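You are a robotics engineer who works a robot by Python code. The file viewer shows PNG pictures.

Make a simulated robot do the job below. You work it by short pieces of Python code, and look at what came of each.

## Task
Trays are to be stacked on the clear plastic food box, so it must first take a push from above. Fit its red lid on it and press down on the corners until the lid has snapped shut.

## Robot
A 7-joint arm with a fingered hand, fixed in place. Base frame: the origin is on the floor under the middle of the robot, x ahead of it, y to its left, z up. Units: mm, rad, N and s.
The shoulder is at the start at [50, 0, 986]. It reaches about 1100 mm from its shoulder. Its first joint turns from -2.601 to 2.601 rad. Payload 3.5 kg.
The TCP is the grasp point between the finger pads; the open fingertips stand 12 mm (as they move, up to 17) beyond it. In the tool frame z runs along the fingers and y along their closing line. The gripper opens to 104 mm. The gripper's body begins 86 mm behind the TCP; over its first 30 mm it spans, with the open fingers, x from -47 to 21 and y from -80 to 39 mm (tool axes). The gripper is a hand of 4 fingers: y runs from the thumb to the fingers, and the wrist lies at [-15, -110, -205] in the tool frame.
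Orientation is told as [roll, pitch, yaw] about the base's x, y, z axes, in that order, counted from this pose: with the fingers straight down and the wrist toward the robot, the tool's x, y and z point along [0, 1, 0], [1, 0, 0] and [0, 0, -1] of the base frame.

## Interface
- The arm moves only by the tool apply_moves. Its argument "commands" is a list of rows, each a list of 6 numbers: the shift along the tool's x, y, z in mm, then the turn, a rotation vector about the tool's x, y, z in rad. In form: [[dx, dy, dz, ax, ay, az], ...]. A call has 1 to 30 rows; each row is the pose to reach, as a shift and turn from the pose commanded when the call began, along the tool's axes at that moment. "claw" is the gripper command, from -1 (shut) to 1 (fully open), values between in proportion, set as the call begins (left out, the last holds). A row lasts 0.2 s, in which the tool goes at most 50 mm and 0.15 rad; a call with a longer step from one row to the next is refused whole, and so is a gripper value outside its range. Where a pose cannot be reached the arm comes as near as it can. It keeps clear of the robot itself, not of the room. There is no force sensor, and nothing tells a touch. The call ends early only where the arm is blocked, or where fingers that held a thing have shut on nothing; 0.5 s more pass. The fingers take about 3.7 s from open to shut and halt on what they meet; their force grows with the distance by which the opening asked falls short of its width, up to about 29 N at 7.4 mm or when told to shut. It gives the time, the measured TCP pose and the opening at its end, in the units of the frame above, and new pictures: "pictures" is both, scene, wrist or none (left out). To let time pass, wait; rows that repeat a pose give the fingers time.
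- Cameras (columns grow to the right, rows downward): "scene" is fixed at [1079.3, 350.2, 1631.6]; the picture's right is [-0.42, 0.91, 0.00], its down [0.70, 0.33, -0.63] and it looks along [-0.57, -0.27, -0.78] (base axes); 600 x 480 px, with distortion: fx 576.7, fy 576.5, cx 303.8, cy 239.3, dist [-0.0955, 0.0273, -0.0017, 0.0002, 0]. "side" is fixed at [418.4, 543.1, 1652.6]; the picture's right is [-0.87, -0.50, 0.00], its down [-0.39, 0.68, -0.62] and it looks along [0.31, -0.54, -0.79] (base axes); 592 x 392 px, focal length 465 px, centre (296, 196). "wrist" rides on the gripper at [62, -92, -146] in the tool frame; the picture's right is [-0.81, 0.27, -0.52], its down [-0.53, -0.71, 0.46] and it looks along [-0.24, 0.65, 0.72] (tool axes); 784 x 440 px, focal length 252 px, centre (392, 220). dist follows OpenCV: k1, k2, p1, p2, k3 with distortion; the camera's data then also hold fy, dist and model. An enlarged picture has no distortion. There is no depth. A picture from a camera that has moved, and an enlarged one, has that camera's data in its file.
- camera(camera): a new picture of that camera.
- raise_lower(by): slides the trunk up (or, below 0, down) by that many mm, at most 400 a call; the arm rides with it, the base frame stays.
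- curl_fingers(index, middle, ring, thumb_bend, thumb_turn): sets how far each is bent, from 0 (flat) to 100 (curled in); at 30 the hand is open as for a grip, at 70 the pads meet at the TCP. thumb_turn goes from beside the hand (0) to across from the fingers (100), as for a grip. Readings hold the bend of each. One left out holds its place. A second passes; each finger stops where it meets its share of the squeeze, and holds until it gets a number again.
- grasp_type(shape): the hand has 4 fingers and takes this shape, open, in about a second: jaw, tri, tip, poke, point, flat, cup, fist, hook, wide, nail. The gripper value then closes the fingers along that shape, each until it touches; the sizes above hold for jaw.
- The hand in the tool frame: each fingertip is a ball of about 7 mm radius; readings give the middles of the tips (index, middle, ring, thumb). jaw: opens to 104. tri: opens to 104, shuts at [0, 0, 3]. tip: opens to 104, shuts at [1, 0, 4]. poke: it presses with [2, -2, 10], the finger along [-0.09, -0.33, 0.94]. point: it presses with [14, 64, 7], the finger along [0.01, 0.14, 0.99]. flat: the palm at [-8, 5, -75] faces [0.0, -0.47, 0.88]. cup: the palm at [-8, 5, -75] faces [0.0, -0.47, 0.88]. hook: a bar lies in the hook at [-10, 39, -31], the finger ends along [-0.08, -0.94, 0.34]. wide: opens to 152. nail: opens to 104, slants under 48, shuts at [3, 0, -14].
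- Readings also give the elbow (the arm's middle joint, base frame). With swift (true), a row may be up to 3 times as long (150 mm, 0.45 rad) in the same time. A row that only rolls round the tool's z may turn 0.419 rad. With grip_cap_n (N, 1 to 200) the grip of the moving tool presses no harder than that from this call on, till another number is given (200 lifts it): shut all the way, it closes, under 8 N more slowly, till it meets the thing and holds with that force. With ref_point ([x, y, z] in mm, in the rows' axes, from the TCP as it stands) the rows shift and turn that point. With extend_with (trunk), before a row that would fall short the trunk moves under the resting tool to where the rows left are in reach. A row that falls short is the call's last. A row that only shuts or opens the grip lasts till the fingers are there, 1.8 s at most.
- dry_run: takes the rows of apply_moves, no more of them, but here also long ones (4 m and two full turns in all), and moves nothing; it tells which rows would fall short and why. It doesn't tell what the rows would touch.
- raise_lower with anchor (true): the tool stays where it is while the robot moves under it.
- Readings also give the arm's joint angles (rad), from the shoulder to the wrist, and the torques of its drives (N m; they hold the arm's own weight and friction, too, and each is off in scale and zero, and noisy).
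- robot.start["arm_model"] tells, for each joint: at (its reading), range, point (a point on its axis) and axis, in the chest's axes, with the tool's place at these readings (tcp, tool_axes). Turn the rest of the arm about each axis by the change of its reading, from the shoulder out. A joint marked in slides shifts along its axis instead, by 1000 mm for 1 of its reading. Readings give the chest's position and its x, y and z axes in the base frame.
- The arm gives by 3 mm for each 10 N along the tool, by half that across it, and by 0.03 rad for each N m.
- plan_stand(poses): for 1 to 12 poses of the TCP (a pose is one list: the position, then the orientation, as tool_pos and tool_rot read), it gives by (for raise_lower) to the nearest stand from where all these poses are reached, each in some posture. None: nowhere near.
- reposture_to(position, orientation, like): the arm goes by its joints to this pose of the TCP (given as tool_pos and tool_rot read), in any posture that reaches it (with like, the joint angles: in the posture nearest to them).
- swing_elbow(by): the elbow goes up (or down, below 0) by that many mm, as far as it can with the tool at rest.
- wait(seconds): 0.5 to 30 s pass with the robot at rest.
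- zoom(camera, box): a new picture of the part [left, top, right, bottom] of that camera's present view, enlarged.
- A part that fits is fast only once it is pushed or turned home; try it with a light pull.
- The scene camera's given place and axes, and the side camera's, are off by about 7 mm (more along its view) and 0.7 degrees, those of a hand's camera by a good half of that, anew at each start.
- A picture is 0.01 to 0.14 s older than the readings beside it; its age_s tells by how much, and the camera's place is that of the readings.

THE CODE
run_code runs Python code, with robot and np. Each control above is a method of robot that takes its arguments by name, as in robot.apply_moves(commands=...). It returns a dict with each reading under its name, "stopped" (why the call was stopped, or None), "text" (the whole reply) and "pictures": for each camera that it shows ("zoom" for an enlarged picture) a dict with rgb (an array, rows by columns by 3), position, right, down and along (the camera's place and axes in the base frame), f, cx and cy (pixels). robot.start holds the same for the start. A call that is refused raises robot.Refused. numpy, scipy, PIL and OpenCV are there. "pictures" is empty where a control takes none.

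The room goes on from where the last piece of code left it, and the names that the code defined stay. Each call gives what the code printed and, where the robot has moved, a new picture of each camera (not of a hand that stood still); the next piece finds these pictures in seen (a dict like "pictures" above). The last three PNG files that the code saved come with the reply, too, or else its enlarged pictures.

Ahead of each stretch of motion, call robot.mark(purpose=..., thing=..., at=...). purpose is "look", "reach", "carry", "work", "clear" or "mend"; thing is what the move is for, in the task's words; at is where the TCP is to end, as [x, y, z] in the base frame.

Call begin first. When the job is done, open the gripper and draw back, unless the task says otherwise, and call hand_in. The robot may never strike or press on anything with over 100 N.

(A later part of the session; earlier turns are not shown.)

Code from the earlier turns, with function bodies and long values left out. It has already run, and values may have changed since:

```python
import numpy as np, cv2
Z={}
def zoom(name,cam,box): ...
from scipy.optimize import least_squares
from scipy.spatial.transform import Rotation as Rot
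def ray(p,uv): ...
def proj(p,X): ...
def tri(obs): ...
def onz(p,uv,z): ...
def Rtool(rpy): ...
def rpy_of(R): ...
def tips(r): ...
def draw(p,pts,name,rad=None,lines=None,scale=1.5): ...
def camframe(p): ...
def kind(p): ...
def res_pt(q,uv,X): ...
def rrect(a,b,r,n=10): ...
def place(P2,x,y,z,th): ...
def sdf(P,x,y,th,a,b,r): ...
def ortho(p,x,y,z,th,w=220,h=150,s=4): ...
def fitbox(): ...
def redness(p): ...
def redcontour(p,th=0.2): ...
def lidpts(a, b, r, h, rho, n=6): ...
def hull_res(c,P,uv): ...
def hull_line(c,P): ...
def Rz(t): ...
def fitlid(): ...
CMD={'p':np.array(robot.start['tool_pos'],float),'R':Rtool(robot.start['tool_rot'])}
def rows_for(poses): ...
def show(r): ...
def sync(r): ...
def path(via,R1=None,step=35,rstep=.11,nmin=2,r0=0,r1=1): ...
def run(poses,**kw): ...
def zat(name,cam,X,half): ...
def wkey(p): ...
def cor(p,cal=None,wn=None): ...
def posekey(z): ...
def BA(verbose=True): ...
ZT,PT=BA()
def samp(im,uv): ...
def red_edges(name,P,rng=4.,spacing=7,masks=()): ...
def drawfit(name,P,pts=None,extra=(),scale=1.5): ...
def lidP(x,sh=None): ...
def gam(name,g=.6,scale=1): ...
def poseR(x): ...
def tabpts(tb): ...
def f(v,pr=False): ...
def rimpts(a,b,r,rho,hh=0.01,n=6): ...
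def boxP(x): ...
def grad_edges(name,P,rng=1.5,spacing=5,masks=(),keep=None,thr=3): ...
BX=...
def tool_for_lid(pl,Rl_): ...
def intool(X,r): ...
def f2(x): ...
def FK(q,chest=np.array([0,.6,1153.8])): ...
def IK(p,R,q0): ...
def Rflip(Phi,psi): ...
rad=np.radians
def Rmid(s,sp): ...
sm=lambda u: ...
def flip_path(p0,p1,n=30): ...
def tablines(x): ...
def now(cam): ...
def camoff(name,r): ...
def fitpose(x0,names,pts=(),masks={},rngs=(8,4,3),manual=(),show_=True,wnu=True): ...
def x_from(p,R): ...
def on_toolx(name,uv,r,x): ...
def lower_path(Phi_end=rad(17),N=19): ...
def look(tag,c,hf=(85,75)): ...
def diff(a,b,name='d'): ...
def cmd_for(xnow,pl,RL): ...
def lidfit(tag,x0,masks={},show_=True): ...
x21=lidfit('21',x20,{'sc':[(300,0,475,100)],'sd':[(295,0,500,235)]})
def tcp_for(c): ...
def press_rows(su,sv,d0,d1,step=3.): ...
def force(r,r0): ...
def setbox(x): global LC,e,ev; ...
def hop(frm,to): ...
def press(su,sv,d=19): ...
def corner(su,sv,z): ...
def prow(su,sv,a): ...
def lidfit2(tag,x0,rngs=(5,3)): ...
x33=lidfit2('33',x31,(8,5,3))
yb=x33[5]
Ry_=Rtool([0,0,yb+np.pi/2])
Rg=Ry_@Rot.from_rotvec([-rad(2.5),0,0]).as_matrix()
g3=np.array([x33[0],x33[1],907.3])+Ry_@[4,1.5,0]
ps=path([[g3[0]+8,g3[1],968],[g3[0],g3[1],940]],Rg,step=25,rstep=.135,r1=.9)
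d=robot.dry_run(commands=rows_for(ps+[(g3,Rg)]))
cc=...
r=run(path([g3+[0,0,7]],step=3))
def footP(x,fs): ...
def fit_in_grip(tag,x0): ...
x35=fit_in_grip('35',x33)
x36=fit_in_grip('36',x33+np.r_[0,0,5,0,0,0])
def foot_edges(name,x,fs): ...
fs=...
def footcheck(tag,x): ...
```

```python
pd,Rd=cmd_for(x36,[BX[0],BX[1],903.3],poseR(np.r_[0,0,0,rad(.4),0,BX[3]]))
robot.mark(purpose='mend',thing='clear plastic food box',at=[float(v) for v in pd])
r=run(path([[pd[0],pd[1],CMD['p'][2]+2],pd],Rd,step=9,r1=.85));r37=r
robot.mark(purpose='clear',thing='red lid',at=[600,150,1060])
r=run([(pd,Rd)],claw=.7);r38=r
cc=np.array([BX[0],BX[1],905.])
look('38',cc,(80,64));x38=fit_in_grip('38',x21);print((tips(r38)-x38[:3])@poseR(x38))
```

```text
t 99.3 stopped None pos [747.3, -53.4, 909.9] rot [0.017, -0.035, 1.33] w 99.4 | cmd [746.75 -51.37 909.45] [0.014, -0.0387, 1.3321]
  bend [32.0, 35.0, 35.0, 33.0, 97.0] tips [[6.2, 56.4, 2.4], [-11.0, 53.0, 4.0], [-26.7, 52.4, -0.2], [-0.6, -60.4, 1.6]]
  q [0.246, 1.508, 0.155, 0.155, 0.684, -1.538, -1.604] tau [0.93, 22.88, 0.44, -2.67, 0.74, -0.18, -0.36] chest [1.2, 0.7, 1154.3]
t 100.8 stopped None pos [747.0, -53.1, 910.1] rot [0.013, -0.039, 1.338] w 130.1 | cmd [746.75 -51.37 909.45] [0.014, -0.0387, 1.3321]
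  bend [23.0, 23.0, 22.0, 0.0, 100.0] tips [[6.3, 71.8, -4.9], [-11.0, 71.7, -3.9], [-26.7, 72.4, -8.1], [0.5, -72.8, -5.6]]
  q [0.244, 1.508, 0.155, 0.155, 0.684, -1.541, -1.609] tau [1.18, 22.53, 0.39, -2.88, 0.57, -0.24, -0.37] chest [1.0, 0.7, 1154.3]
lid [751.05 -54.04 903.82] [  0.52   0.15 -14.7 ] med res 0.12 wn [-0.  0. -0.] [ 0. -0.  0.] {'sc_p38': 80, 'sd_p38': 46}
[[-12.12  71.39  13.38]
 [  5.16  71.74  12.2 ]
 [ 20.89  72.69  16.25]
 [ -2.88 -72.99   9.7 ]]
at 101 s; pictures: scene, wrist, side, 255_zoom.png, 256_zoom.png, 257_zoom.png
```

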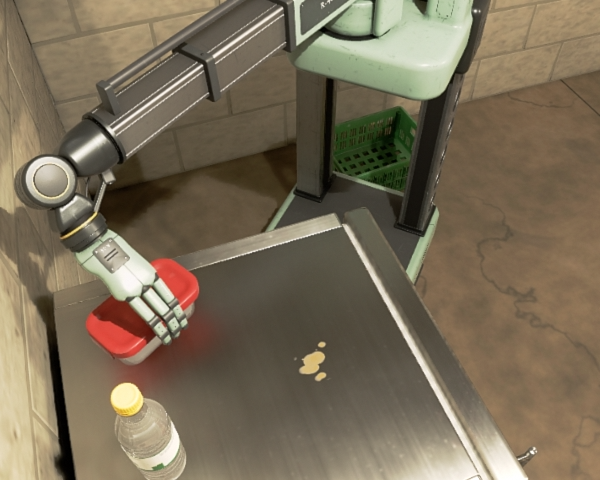

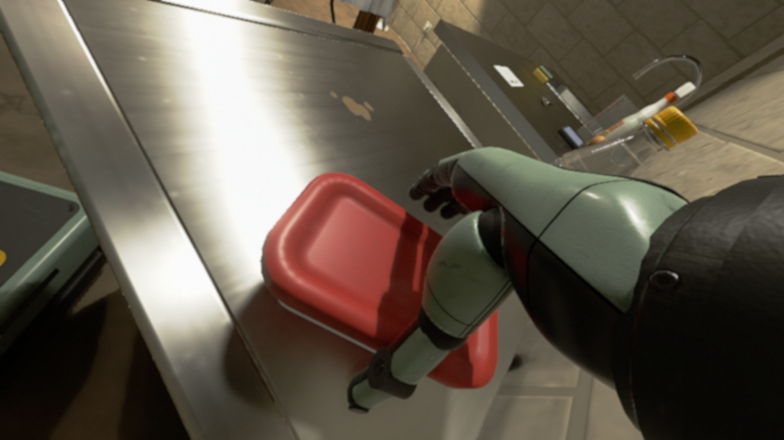

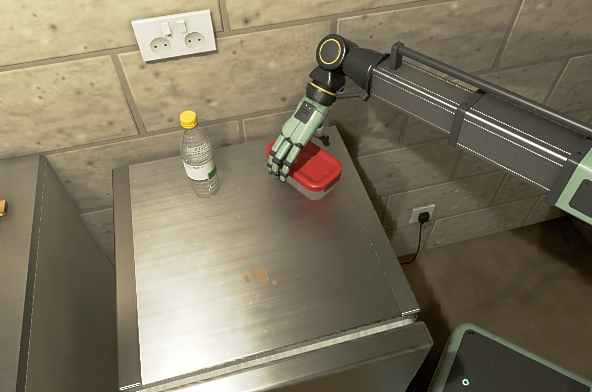

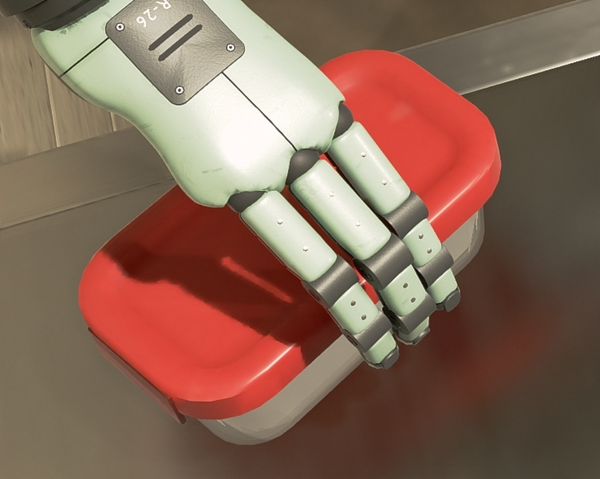

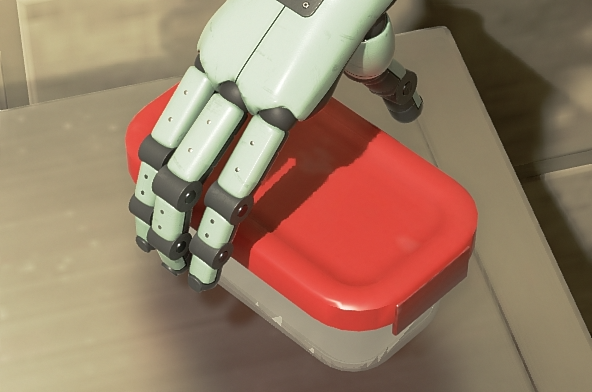

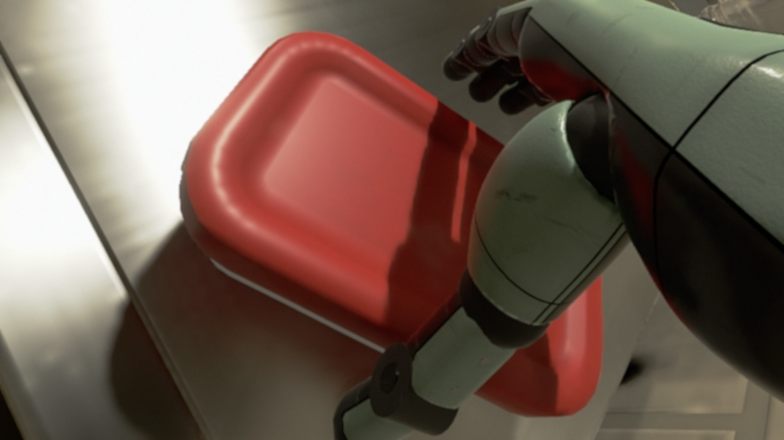

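```python
pe=np.array([620,140,1050.]);robot.mark(purpose='clear',thing='red lid',at=[float(v) for v in pe])
ps=path([CMD['p']+[0,0,45],CMD['p']+[0,0,105],pe],Rtool([0,0,rad(35)]),step=40,r0=.2)
d=robot.dry_run(commands=rows_for(ps));print(d['text'])
if 'would fall short' not in d['text']:
    r=run(ps)
    look('39',cc,(80,64));x39=lidfit('39',x38);footcheck('39',x39)
    p=zoom('sd_end','side',[150,95,370,240])
```

```text
every row is in reach
fingertips at the last pose, as now bent (base frame): [[674.0, 185.0, 1055.0], [684.0, 171.0, 1054.0], [694.0, 158.0, 1058.0], [560.0, 97.0, 1056.0]]
t 103.5 stopped None pos [620.0, 141.0, 1050.6] rot [0.002, 0.001, 0.612] w 129.9 | cmd [ 620.  140. 1050.] [0.0, 0.0, 0.6109]
  bend [23.0, 23.0, 22.0, 0.0, 100.0] tips [[6.3, 71.8, -4.9], [-11.0, 71.7, -3.9], [-26.7, 72.4, -8.1], [0.5, -73.7, -5.8]]
  q [-0.129, 1.773, 0.052, 0.052, 0.305, -1.203, -0.51] tau [1.03, 16.73, 10.28, 4.04, 0.28, 0.58, -0.36] chest [0.7, 1.2, 1154.3]
lid [750.82 -54.38 903.53] [  0.13   0.16 -14.39] med res 0.14 wn [-0. -0. -0.] [ 0. -0.  0.] {'sc_p39': 147, 'sd_p39': 65}
corner z [903.81 903.65 903.24 903.4 ] shift 0.26 -2.26
sc_p39 75 foot outline vs lid pose, median mm 0.0
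sd_p39 47 foot outline vs lid pose, median mm -0.06
sd_end (392, 592, 3) {'position': array([ 418.4,  543.1, 1652.6]), 'right': array([-0.87, -0.5 ,  0.  ]), 'down': array([-0.39,  0.68, -0.62]), 'along': array([ 0.31, -0.54, -0.79]), 'f': 1251.0, 'cx': 392.9, 'cy': 272.7, 'age_s': 0.109}
at 103 s; pictures: scene, wrist, side, sc_p39.png, sd_p39.png, sd_end.png
```

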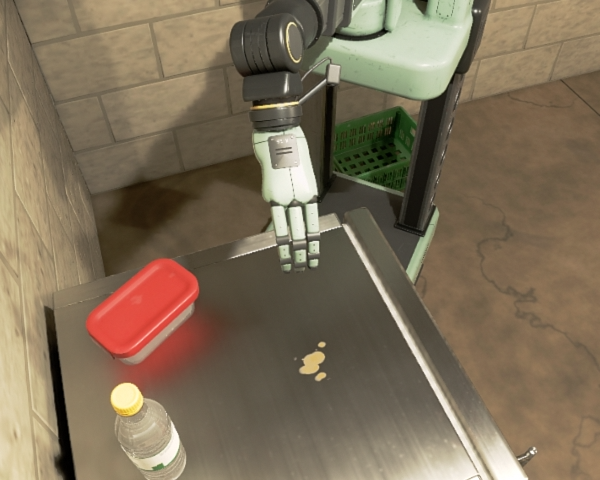

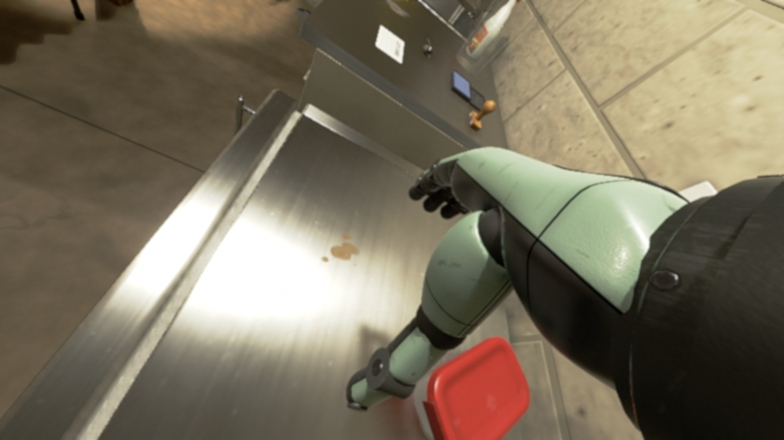

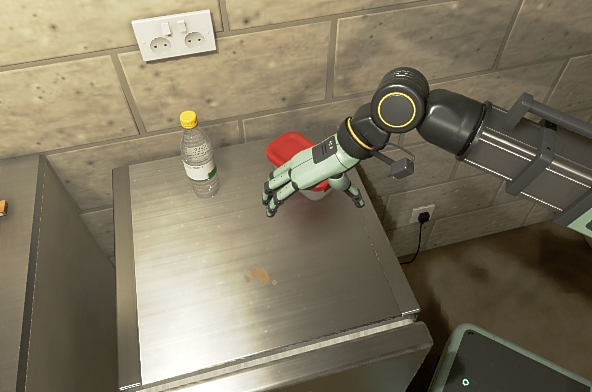

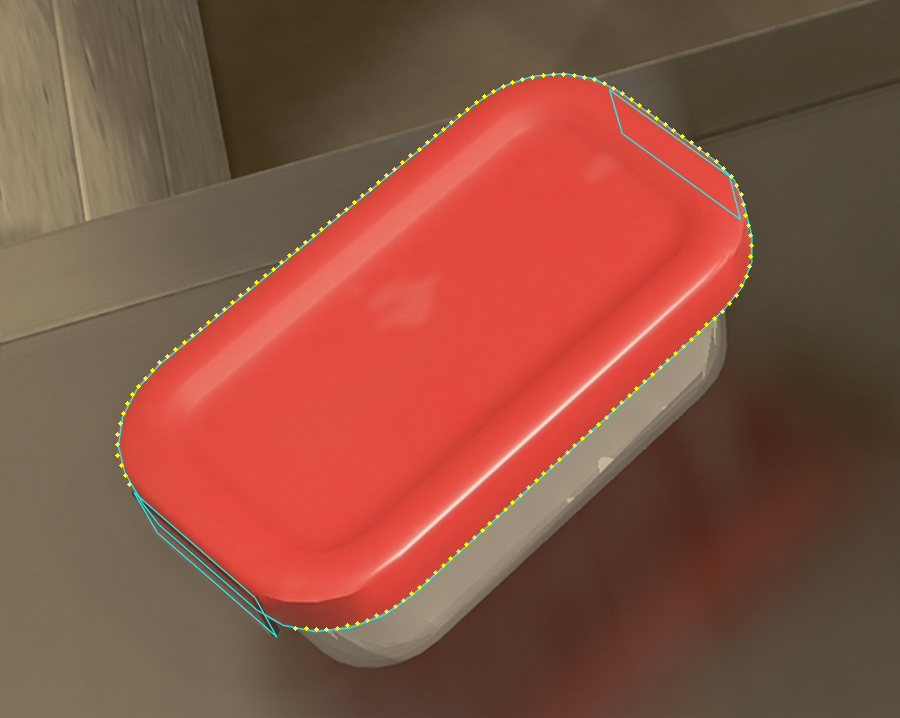

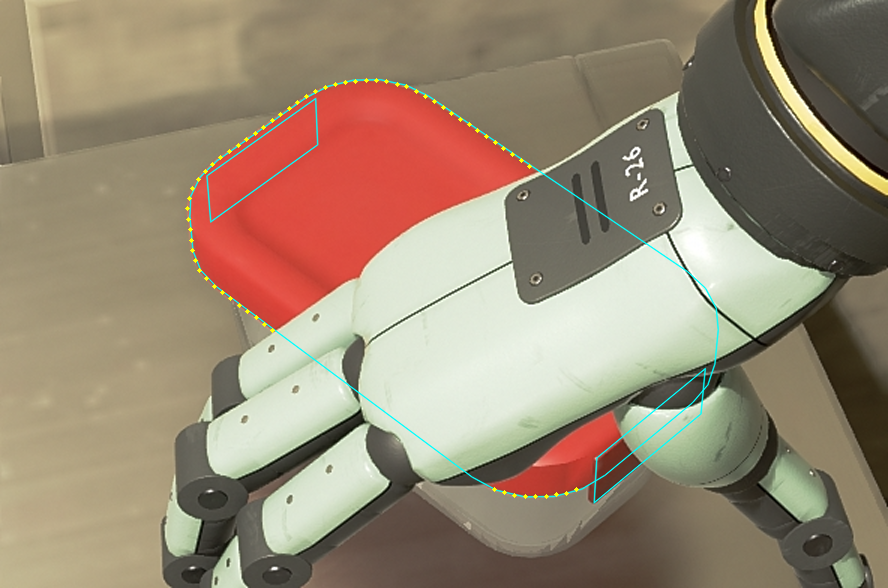

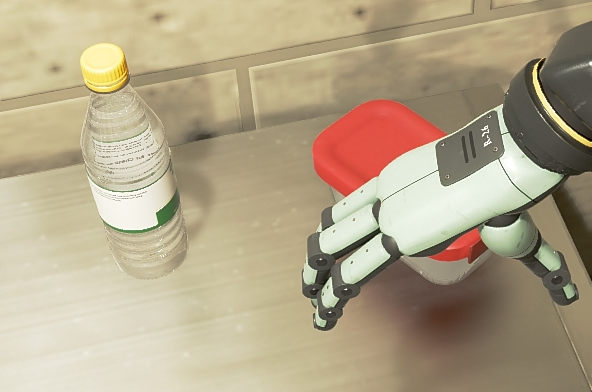

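Request:
hand_in()

```text
Handed in.
```

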